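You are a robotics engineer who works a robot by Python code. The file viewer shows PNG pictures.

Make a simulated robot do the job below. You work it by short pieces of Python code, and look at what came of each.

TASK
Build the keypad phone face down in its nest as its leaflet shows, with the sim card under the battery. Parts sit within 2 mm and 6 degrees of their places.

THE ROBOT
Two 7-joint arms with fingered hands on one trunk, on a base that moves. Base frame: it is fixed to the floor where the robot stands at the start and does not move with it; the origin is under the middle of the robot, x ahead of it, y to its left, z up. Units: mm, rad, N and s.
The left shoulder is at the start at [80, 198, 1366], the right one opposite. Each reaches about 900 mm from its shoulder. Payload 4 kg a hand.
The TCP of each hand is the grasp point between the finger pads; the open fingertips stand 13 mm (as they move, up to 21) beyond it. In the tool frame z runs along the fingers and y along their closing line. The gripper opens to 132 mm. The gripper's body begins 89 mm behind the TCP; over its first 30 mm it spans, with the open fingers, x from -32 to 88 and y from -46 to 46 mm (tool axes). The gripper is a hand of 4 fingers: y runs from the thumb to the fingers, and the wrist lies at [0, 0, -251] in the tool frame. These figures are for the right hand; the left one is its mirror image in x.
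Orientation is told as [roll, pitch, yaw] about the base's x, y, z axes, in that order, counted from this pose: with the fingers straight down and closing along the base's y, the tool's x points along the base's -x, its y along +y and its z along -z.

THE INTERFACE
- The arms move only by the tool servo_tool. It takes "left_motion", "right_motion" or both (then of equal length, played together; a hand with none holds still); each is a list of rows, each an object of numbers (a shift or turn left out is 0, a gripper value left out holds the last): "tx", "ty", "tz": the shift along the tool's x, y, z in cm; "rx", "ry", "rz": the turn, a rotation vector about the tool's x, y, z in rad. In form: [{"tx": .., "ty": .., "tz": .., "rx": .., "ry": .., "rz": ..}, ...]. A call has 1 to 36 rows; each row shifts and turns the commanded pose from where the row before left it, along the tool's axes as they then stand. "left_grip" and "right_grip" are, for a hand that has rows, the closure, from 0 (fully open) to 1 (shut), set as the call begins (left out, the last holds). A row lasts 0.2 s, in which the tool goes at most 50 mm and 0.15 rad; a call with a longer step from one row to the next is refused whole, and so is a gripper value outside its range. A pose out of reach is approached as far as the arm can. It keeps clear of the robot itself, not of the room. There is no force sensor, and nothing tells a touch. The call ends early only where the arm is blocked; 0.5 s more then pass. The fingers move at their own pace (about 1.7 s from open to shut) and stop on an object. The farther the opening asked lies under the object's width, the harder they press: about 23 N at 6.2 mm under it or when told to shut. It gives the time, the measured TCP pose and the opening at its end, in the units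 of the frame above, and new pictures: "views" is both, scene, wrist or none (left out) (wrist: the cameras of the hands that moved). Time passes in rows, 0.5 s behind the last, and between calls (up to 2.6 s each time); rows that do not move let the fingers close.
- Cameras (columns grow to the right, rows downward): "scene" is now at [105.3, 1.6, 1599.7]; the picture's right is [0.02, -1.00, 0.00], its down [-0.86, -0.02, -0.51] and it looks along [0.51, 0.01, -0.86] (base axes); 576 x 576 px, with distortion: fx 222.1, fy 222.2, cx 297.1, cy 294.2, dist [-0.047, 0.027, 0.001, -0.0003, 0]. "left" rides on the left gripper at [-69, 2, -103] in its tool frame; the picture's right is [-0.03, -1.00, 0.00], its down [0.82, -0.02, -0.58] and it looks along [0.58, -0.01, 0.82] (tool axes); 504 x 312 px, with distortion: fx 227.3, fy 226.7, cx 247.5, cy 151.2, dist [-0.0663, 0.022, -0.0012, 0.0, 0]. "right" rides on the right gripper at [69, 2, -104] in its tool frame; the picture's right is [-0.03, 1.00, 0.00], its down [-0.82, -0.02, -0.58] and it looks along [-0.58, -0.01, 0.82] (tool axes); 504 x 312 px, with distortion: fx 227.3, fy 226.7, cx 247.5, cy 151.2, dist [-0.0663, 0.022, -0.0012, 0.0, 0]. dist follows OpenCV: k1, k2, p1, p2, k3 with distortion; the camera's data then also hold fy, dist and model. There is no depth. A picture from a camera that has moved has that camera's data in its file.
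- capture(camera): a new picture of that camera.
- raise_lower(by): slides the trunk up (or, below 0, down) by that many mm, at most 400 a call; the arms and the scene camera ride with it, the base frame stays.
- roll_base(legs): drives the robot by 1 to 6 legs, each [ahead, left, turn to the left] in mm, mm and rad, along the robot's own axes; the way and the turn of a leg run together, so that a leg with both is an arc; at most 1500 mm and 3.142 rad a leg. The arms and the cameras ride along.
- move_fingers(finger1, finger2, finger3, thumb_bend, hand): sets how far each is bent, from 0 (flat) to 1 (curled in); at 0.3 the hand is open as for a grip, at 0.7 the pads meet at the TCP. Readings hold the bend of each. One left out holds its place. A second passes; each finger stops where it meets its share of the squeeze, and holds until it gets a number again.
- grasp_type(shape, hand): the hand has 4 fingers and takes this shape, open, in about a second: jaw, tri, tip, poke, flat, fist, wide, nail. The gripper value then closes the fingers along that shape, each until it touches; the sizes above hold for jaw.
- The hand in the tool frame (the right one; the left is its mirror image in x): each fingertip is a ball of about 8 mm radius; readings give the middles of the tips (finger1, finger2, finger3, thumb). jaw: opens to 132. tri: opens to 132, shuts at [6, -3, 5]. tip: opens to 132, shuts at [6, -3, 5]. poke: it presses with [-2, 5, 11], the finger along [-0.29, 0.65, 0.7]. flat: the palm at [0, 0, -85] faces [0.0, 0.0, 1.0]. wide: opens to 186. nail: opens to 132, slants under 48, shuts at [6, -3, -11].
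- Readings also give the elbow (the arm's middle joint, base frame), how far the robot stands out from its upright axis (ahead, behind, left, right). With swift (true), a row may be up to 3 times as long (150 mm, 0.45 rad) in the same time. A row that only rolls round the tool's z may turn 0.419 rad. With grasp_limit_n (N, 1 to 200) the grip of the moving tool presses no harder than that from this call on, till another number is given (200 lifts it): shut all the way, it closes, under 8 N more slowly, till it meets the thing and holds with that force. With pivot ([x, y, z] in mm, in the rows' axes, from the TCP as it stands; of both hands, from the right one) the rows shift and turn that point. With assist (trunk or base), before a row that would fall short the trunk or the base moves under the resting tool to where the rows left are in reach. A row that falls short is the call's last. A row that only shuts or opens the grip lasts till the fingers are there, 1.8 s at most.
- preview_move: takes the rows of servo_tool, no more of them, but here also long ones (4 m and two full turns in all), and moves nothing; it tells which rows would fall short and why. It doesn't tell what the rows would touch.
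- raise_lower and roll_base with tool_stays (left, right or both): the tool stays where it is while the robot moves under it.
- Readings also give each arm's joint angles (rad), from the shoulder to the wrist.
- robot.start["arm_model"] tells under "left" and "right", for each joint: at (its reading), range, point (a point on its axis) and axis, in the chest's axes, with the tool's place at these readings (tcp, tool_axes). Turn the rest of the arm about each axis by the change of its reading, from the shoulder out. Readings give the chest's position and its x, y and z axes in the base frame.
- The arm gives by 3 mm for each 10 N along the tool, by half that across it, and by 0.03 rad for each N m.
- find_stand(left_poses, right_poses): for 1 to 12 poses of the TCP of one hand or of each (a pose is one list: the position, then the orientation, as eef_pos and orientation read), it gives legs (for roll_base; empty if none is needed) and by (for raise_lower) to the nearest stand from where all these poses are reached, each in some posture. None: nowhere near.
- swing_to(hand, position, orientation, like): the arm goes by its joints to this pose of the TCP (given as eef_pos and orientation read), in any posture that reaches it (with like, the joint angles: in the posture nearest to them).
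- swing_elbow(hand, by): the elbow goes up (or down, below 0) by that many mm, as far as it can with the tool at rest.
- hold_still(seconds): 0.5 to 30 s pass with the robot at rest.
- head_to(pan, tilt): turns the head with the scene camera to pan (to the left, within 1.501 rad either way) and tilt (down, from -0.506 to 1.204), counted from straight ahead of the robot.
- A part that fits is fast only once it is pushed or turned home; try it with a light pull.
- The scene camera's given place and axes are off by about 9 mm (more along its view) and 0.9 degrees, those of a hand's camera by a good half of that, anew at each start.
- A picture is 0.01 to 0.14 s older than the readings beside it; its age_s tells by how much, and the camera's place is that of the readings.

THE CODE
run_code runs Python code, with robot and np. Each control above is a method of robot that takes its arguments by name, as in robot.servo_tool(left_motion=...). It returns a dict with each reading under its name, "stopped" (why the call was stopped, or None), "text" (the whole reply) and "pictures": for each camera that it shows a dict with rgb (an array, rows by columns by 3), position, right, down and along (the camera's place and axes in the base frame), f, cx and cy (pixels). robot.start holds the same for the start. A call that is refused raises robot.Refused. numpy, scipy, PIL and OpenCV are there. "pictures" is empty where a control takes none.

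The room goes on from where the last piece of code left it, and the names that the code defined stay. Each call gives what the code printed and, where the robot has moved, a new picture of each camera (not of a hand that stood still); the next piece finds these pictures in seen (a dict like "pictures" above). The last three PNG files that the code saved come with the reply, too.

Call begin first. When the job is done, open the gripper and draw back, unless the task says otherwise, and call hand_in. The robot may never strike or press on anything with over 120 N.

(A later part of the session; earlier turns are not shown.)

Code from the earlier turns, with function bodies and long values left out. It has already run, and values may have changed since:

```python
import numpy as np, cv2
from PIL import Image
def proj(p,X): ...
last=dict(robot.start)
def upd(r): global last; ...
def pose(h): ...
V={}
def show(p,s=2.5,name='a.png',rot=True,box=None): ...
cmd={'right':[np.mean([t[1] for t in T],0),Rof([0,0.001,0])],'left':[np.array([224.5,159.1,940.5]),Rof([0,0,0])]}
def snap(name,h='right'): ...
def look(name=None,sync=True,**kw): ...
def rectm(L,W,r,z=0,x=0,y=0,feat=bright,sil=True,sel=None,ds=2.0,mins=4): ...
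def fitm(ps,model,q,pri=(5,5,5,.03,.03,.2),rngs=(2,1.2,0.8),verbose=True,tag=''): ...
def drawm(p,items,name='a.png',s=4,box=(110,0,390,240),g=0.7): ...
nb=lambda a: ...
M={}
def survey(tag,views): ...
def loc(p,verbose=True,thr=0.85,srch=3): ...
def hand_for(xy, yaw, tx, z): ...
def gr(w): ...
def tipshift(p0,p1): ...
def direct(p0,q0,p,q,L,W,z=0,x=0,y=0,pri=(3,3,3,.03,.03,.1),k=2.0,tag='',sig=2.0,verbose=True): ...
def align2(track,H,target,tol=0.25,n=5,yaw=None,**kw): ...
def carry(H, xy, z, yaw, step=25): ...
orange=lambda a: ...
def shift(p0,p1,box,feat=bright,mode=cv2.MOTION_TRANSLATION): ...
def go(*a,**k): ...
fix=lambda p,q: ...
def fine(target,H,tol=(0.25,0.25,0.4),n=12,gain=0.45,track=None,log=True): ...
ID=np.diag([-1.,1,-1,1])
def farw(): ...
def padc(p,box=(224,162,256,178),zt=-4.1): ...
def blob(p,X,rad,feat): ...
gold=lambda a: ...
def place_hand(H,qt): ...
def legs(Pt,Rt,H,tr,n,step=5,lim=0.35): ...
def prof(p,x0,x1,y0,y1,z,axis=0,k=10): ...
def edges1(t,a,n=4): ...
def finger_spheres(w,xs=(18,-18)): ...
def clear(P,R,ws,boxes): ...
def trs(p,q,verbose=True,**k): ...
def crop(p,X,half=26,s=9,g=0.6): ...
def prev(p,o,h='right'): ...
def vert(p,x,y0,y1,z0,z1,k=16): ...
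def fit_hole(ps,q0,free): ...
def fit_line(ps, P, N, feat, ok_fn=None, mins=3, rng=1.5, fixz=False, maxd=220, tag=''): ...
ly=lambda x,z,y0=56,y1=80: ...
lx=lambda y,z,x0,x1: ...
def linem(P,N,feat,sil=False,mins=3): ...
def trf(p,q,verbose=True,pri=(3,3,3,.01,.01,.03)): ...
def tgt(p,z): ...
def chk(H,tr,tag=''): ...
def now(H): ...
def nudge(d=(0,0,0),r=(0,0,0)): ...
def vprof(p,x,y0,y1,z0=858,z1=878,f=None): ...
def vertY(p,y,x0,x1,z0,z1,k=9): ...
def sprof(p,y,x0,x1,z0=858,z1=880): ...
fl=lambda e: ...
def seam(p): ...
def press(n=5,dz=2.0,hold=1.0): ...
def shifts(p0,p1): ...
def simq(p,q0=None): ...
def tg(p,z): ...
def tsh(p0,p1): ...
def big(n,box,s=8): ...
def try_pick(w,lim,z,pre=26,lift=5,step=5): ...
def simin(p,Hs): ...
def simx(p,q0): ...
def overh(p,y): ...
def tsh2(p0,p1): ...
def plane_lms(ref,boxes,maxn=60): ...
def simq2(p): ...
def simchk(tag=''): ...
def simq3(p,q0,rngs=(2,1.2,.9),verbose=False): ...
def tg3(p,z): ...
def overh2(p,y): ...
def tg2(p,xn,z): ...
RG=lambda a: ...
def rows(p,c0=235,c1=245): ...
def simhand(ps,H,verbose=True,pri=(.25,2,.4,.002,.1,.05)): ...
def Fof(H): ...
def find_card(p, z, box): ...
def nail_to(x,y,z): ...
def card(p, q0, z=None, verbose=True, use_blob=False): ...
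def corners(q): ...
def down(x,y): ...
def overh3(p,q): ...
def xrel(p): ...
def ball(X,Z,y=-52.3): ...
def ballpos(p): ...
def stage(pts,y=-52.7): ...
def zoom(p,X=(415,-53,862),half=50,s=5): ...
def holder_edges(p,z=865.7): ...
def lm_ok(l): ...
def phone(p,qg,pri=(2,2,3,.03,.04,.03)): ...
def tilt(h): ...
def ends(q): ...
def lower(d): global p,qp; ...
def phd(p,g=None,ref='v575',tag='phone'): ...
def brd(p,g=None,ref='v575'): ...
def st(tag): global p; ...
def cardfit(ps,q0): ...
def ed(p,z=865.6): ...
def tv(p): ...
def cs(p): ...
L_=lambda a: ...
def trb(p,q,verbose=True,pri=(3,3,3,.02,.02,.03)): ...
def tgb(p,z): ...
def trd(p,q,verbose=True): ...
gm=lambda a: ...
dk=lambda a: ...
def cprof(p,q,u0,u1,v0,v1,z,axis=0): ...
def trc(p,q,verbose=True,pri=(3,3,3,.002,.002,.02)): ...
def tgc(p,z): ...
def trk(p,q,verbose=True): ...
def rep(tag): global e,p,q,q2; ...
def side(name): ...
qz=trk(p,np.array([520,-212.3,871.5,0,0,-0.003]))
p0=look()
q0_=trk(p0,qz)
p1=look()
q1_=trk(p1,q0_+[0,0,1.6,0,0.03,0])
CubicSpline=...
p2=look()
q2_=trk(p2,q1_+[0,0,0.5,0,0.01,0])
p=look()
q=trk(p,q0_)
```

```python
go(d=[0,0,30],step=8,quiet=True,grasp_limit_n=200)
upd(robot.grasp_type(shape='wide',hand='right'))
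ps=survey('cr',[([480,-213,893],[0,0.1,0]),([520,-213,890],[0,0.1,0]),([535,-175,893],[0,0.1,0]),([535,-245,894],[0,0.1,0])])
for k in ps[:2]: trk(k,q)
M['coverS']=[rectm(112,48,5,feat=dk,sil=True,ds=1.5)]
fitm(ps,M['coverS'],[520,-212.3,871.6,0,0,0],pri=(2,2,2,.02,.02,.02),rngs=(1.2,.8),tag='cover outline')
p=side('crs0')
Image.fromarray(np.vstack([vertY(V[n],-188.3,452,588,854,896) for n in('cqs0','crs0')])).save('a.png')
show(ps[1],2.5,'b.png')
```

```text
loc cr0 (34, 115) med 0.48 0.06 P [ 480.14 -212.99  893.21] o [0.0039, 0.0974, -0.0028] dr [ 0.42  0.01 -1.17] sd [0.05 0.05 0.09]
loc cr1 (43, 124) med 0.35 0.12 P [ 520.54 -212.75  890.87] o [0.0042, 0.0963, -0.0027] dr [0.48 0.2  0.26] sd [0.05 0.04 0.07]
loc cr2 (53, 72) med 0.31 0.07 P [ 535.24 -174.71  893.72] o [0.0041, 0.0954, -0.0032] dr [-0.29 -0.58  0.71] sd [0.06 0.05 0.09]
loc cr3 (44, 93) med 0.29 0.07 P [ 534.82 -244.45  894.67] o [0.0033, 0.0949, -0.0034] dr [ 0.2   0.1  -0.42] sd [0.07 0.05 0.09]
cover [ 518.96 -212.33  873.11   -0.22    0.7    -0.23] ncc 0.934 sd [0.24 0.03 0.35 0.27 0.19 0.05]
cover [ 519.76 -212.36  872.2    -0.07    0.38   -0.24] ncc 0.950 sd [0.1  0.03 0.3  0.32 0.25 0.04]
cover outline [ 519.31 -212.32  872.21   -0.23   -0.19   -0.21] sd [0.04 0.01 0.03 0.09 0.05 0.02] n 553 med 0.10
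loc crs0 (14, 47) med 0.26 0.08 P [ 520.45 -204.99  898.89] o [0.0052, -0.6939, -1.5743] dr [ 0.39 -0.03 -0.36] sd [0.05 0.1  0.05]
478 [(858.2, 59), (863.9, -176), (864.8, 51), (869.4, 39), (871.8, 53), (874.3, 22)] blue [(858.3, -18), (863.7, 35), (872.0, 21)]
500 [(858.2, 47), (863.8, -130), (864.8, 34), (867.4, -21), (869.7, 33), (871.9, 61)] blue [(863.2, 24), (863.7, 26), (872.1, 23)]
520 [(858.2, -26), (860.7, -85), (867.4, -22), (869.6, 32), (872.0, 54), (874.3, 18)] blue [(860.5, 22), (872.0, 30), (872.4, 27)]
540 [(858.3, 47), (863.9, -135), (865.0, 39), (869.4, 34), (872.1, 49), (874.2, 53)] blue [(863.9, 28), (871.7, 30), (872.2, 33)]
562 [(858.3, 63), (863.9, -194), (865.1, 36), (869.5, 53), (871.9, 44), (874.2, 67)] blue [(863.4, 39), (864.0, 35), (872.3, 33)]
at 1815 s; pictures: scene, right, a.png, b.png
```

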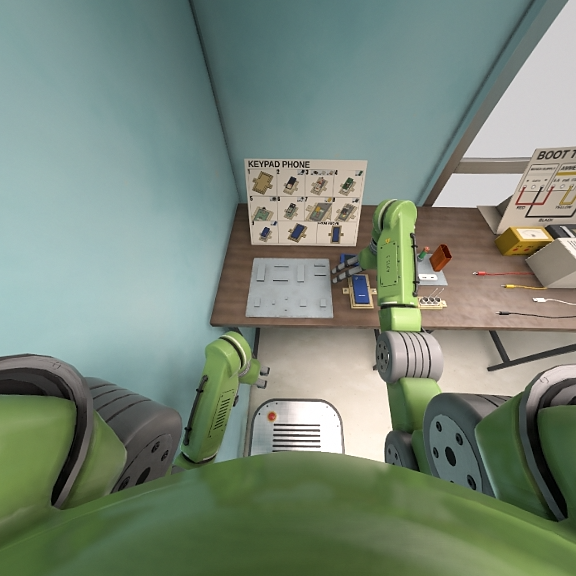

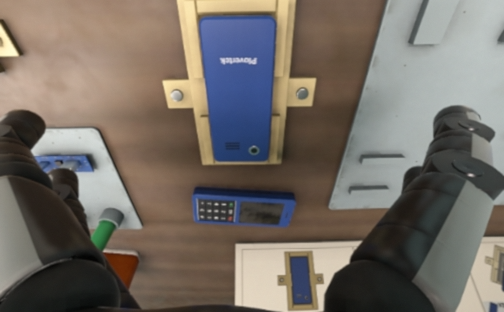

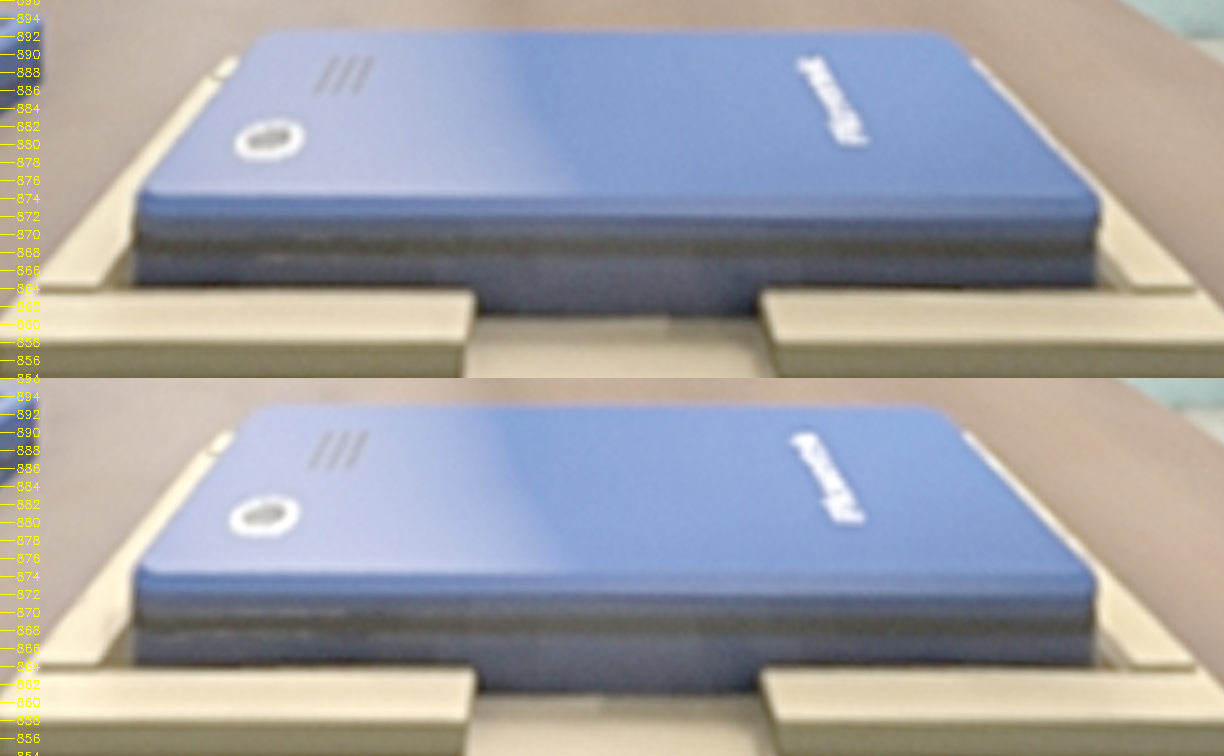

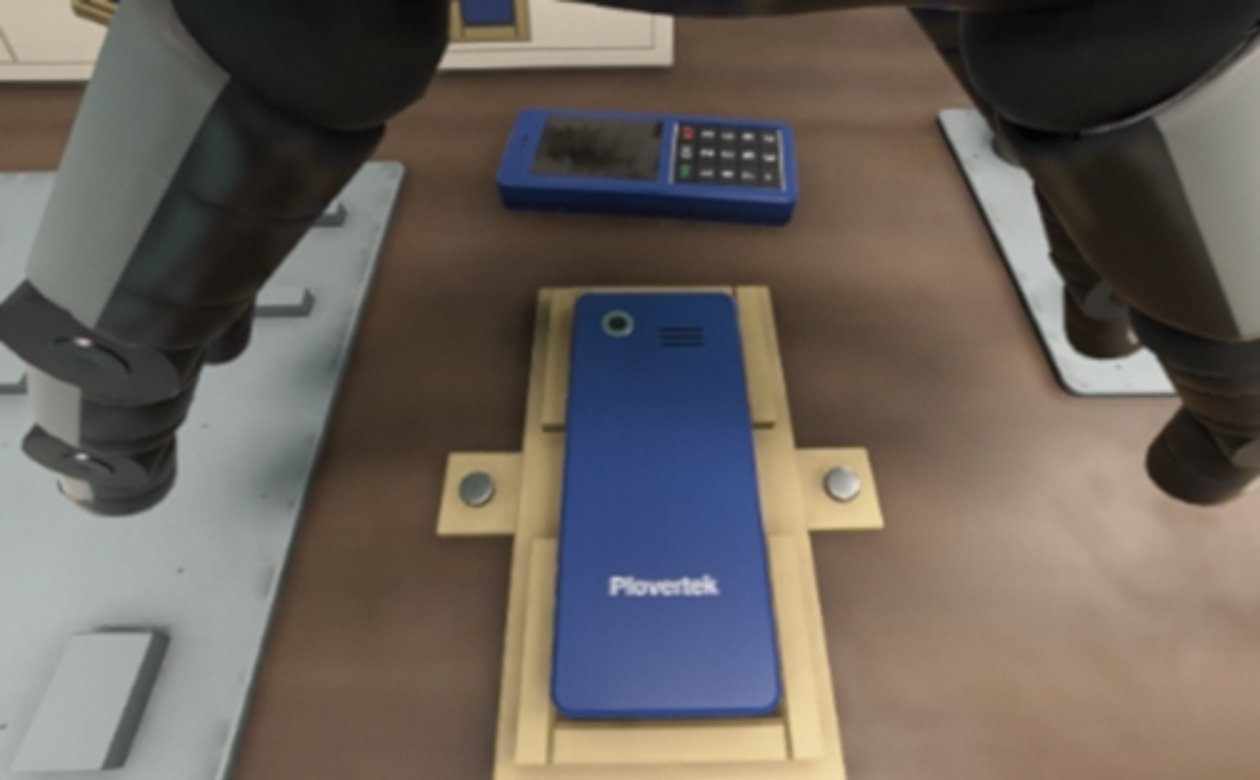

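```python
go([480,-212,980],[0,0,0],quiet=True)
upd(robot.grasp_type(shape='jaw',hand='right'))
print(prev([300,-260,980],[0,0,0])[:200])
go([300,-260,980],[0,0,0],grip=0.0,pad=4);upd(robot.hold_still(seconds=2))
print(last['right_width'],last['left_width'],pose('right')[0],pose('left')[0])
s1=robot.capture(camera='scene')['pictures']['scene'];s0=robot.start['pictures']['scene']
def bench(p):
    xs=np.arange(900,380,-0.8);ys=np.arange(300,-900,-0.8);X,Y=np.meshgrid(xs,ys,indexing='ij');P=np.stack([X,Y,np.full_like(X,855)],-1)
    uv=proj(p,P.reshape(-1,3)).reshape(*X.shape,2).astype(np.float32);return cv2.remap(p['rgb'],uv[...,0],uv[...,1],cv2.INTER_CUBIC)
print(s0['position'],s1['position'])
Image.fromarray(np.vstack([bench(V['s0'] if 's0' in V else s0),bench(s1)])).save('a.png')
```

```text
clock: 1816.7
left_eef_pos: [234.3, 149.6, 805.6]
left_orientation: [-0.002, -0.002, 3.003]
left_width: 52.5
left_shape: jaw
left_bend: [0.54, 0.54, 0.54, 0.54]
left_fingertips: [[-18.2, 34.0, 4.9], [18.5, 34.0, 5.6], [18.0, -33.6, 5.1], [-18.3, -34.7, 5.2]]
left_joint angles: [-0.305, -0.452, -0.075, 2.58, 1.873, 2.829, 0.471]
left_elbow: [-38.9, 237.2, 948.3]
right_eef_pos: [491.8, -211.4, 963.6]
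right_orientation: [0.01, -0.003, -0.002]
right_width: 186.0
right_shape: wide
right_bend: [0.01, 0.02, 0.02, 0.0]
right_fingertips: [[18.7, 104.1, -13.4], [-18.2, 101.8, -13.1], [-17.7, -102.1, -13.3], [18.9, -101.0, -14.1]]
right_joint angles: [0.04, -0.297, 1.681, 0.674, 1.885, 2.831, 0.271]
right_elbow: [202.5, -201.6, 1107.1]
trunk travel left (down, up): [-672.0, 168.0]
robot x, y, heading: [2.1, 0.1, -0.003]
stands out: [545.0, 275.0, 298.0, 325.0]
chest position: [1.5, 0.4, 1262.2]
chest axes: [[1.0, 0.0, -0.0011], [0.0, 1.0, 0.0], [0.0011, 0.0, 1.0]]
head pan, tilt: [0.019, 1.037]
Traceback (most recent call last):
  File "code272", line 1, in <module>
    go([480,-212,980],[0,0,0],quiet=True)
    ~~^^^^^^^^^^^^^^^^^^^^^^^^^^^^^^^^^^^
  File "code51", line 5, in go
    r=_go(*a,**k)
  File "code17", line 21, in go
    if np.linalg.norm(e)>12: print(r['text']);raise RuntimeError('far off')
                                              ^^^^^^^^^^^^^^^^^^^^^^^^^^^^^
RuntimeError: far off
at 1817 s; pictures: scene, right
```

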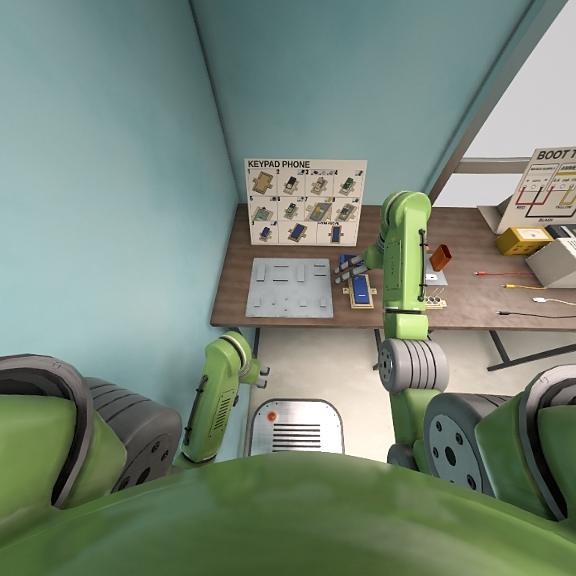

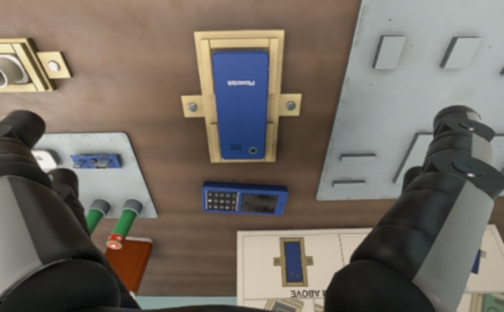

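```python
upd(robot.raise_lower(by=136));upd(robot.hold_still(seconds=0.6))
cmd['right']=list(pose('right'));cmd['left']=list(pose('left'));print(cmd['right'][0],cmd['left'][0])
upd(robot.grasp_type(shape='jaw',hand='right'))
tx=prev([330,-260,1000],[0,-0.15,0]);print(tx[:250])
if tx.startswith('every'): go([330,-260,1000],[0,-0.15,0],grip=0.0,pad=4)
go(d=[0,0,0],h='left',grip=0.0,pad=4);upd(robot.hold_still(seconds=2))
print(last['right_width'],last['left_width'],pose('right')[0],pose('left')[0])
s1=robot.capture(camera='scene')['pictures']['scene'];s0=robot.start['pictures']['scene']
def bench(p):
    xs=np.arange(900,380,-0.8);ys=np.arange(300,-900,-0.8);X,Y=np.meshgrid(xs,ys,indexing='ij');P=np.stack([X,Y,np.full_like(X,855)],-1)
    uv=proj(p,P.reshape(-1,3)).reshape(*X.shape,2).astype(np.float32);return cv2.remap(p['rgb'],uv[...,0],uv[...,1],cv2.INTER_CUBIC)
print(s0['position'],s1['position'])
Image.fromarray(np.vstack([bench(s0),bench(s1)])).save('a.png')
```

```text
[ 491.1 -210.7 1099.1] [234.5 149.1 940.6]
right hand would fall short: row 4, 5, 6, 7 (row 4: the arm would meet the robot's body; short by 15.0 mm and 0.017 rad; another posture of the arm reaches the last pose; with assist the robot looks for a place from which the rows are in reach)
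right
l cmd [234.5 149.1 940.6] err [0.  0.  0.1] mrad [0. 0. 0.] w 132.0
131.6 132.0 [ 491.1 -210.7 1099.2] [234.5 149.1 940.7]
[ 105.3    1.6 1599.7] [ 105.7    1.4 1631.5]
at 1825 s; pictures: scene, right, left, a.png
```

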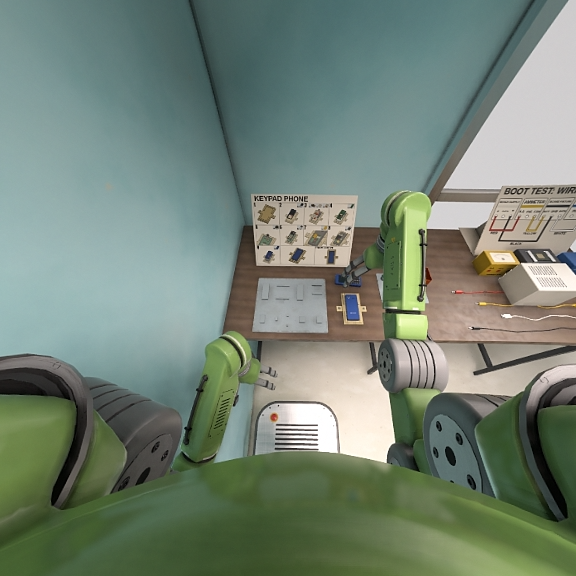

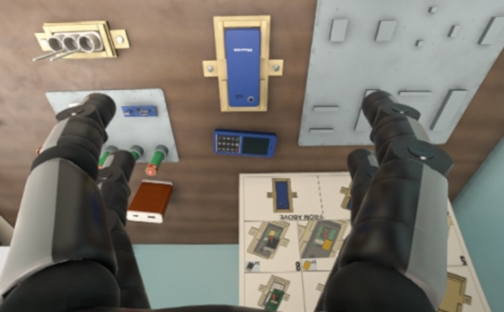

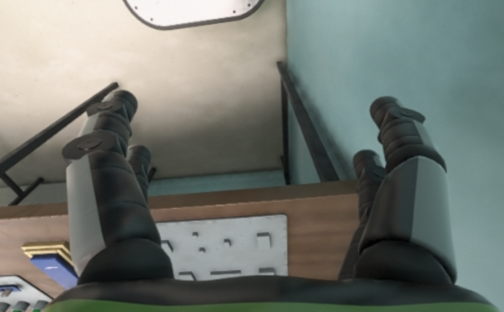

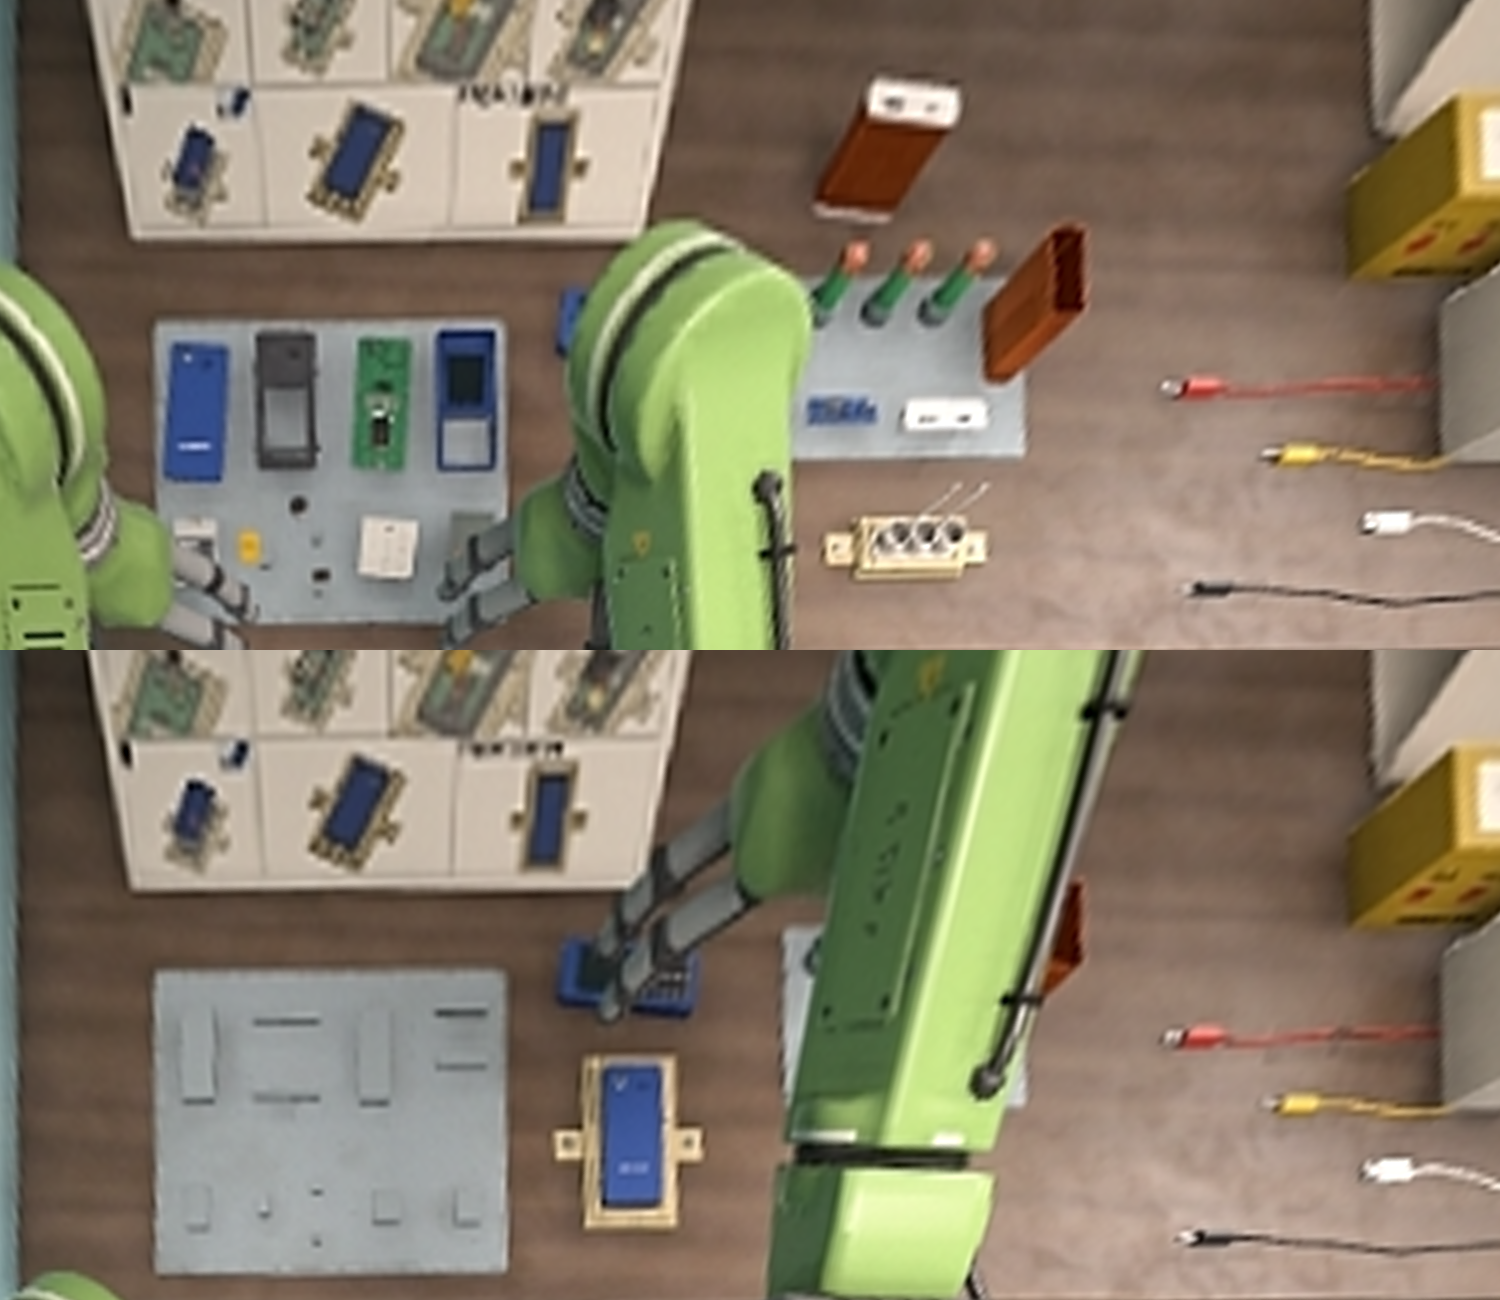

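```python
print(robot.start['right_eef_pos'],robot.start['right_orientation'],robot.start['right_joint angles'])
for P,o in(([400,-150,1040],[0,0,0]),([400,-120,1020],[0,-0.1,0]),([420,-230,1030],[0,0,0])):
    tx=prev(P,o);print(P,tx[:160])
    if tx.startswith('every'): go(P,o);break
upd(robot.hold_still(seconds=2))
s1=robot.capture(camera='scene')['pictures']['scene'];p=snap('end')
Image.fromarray(np.vstack([bench(s0),bench(s1)])).save('a.png');print(last['right_width'],pose('right')[0])
```

```text
[368.3, -126.0, 987.3] [0.0, -0.001, 0.0] [-0.243, -0.766, 1.372, 1.454, 1.847, 2.861, 0.52]
[400, -150, 1040] every row is in reach
right fingertips at the last pose, as now bent (base frame): [[382.0, -78.0, 1036.0], [418.0, -76.0, 1036.0], [418.0, -225.0, 1037.0], [38
r cmd [ 400. -150. 1040.] err [-0.2 -1.9  1.7] mrad [ 0.  2. -1.] w 131.6
131.6 [ 399.8 -151.9 1041.6]
at 1830 s; pictures: scene, right, a.png
```

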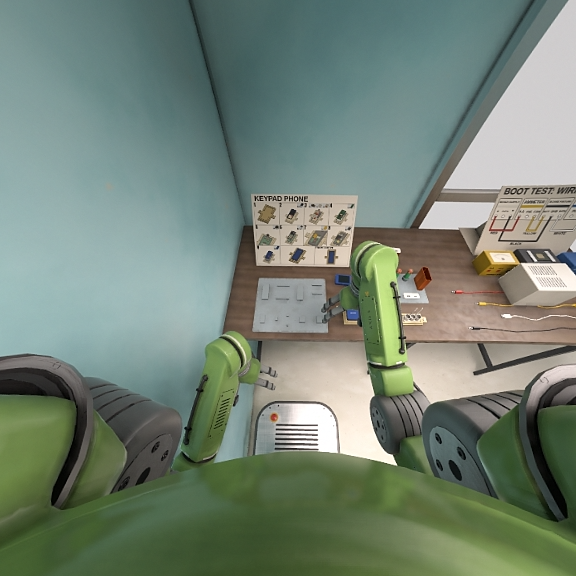

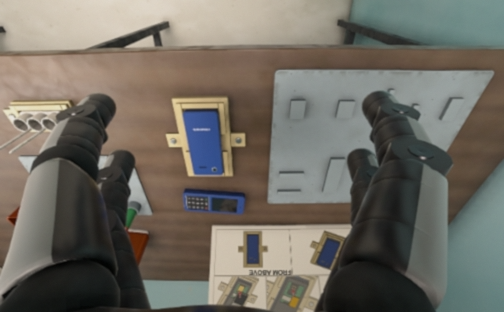

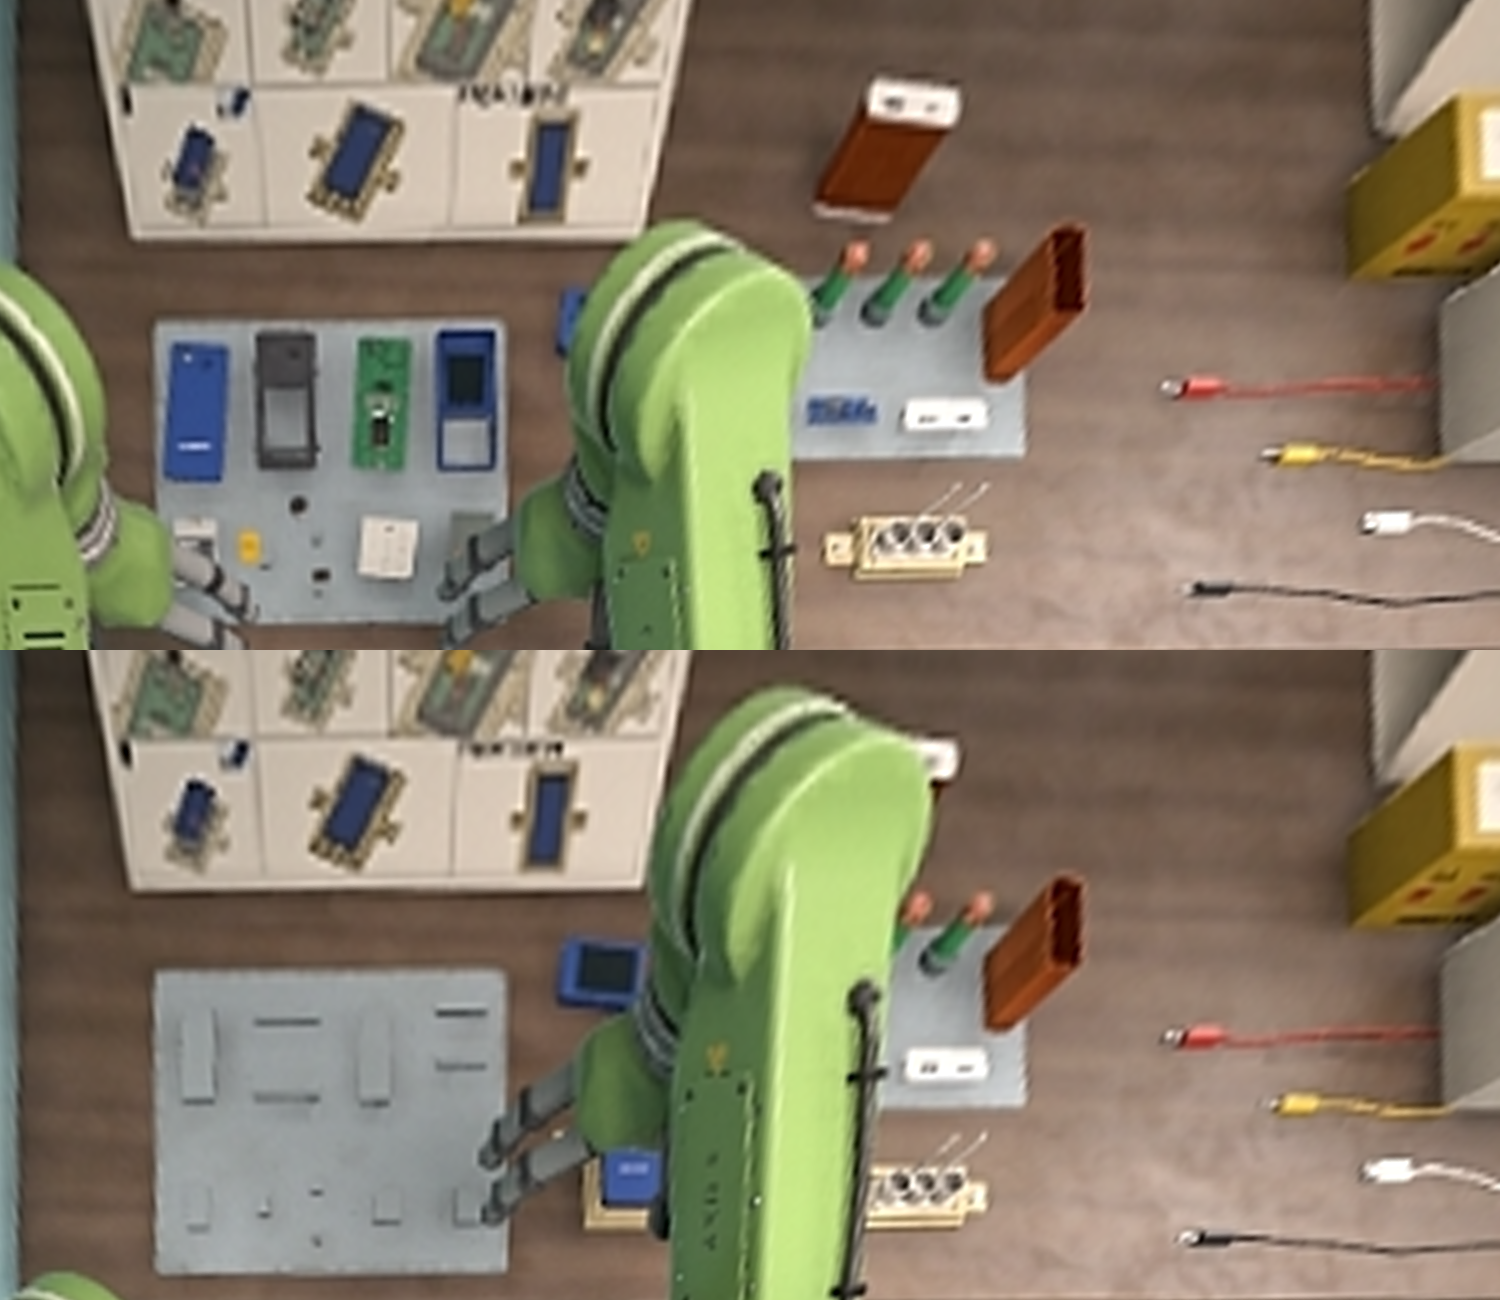

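Request:
hand_in()

```text
Handed in.
```

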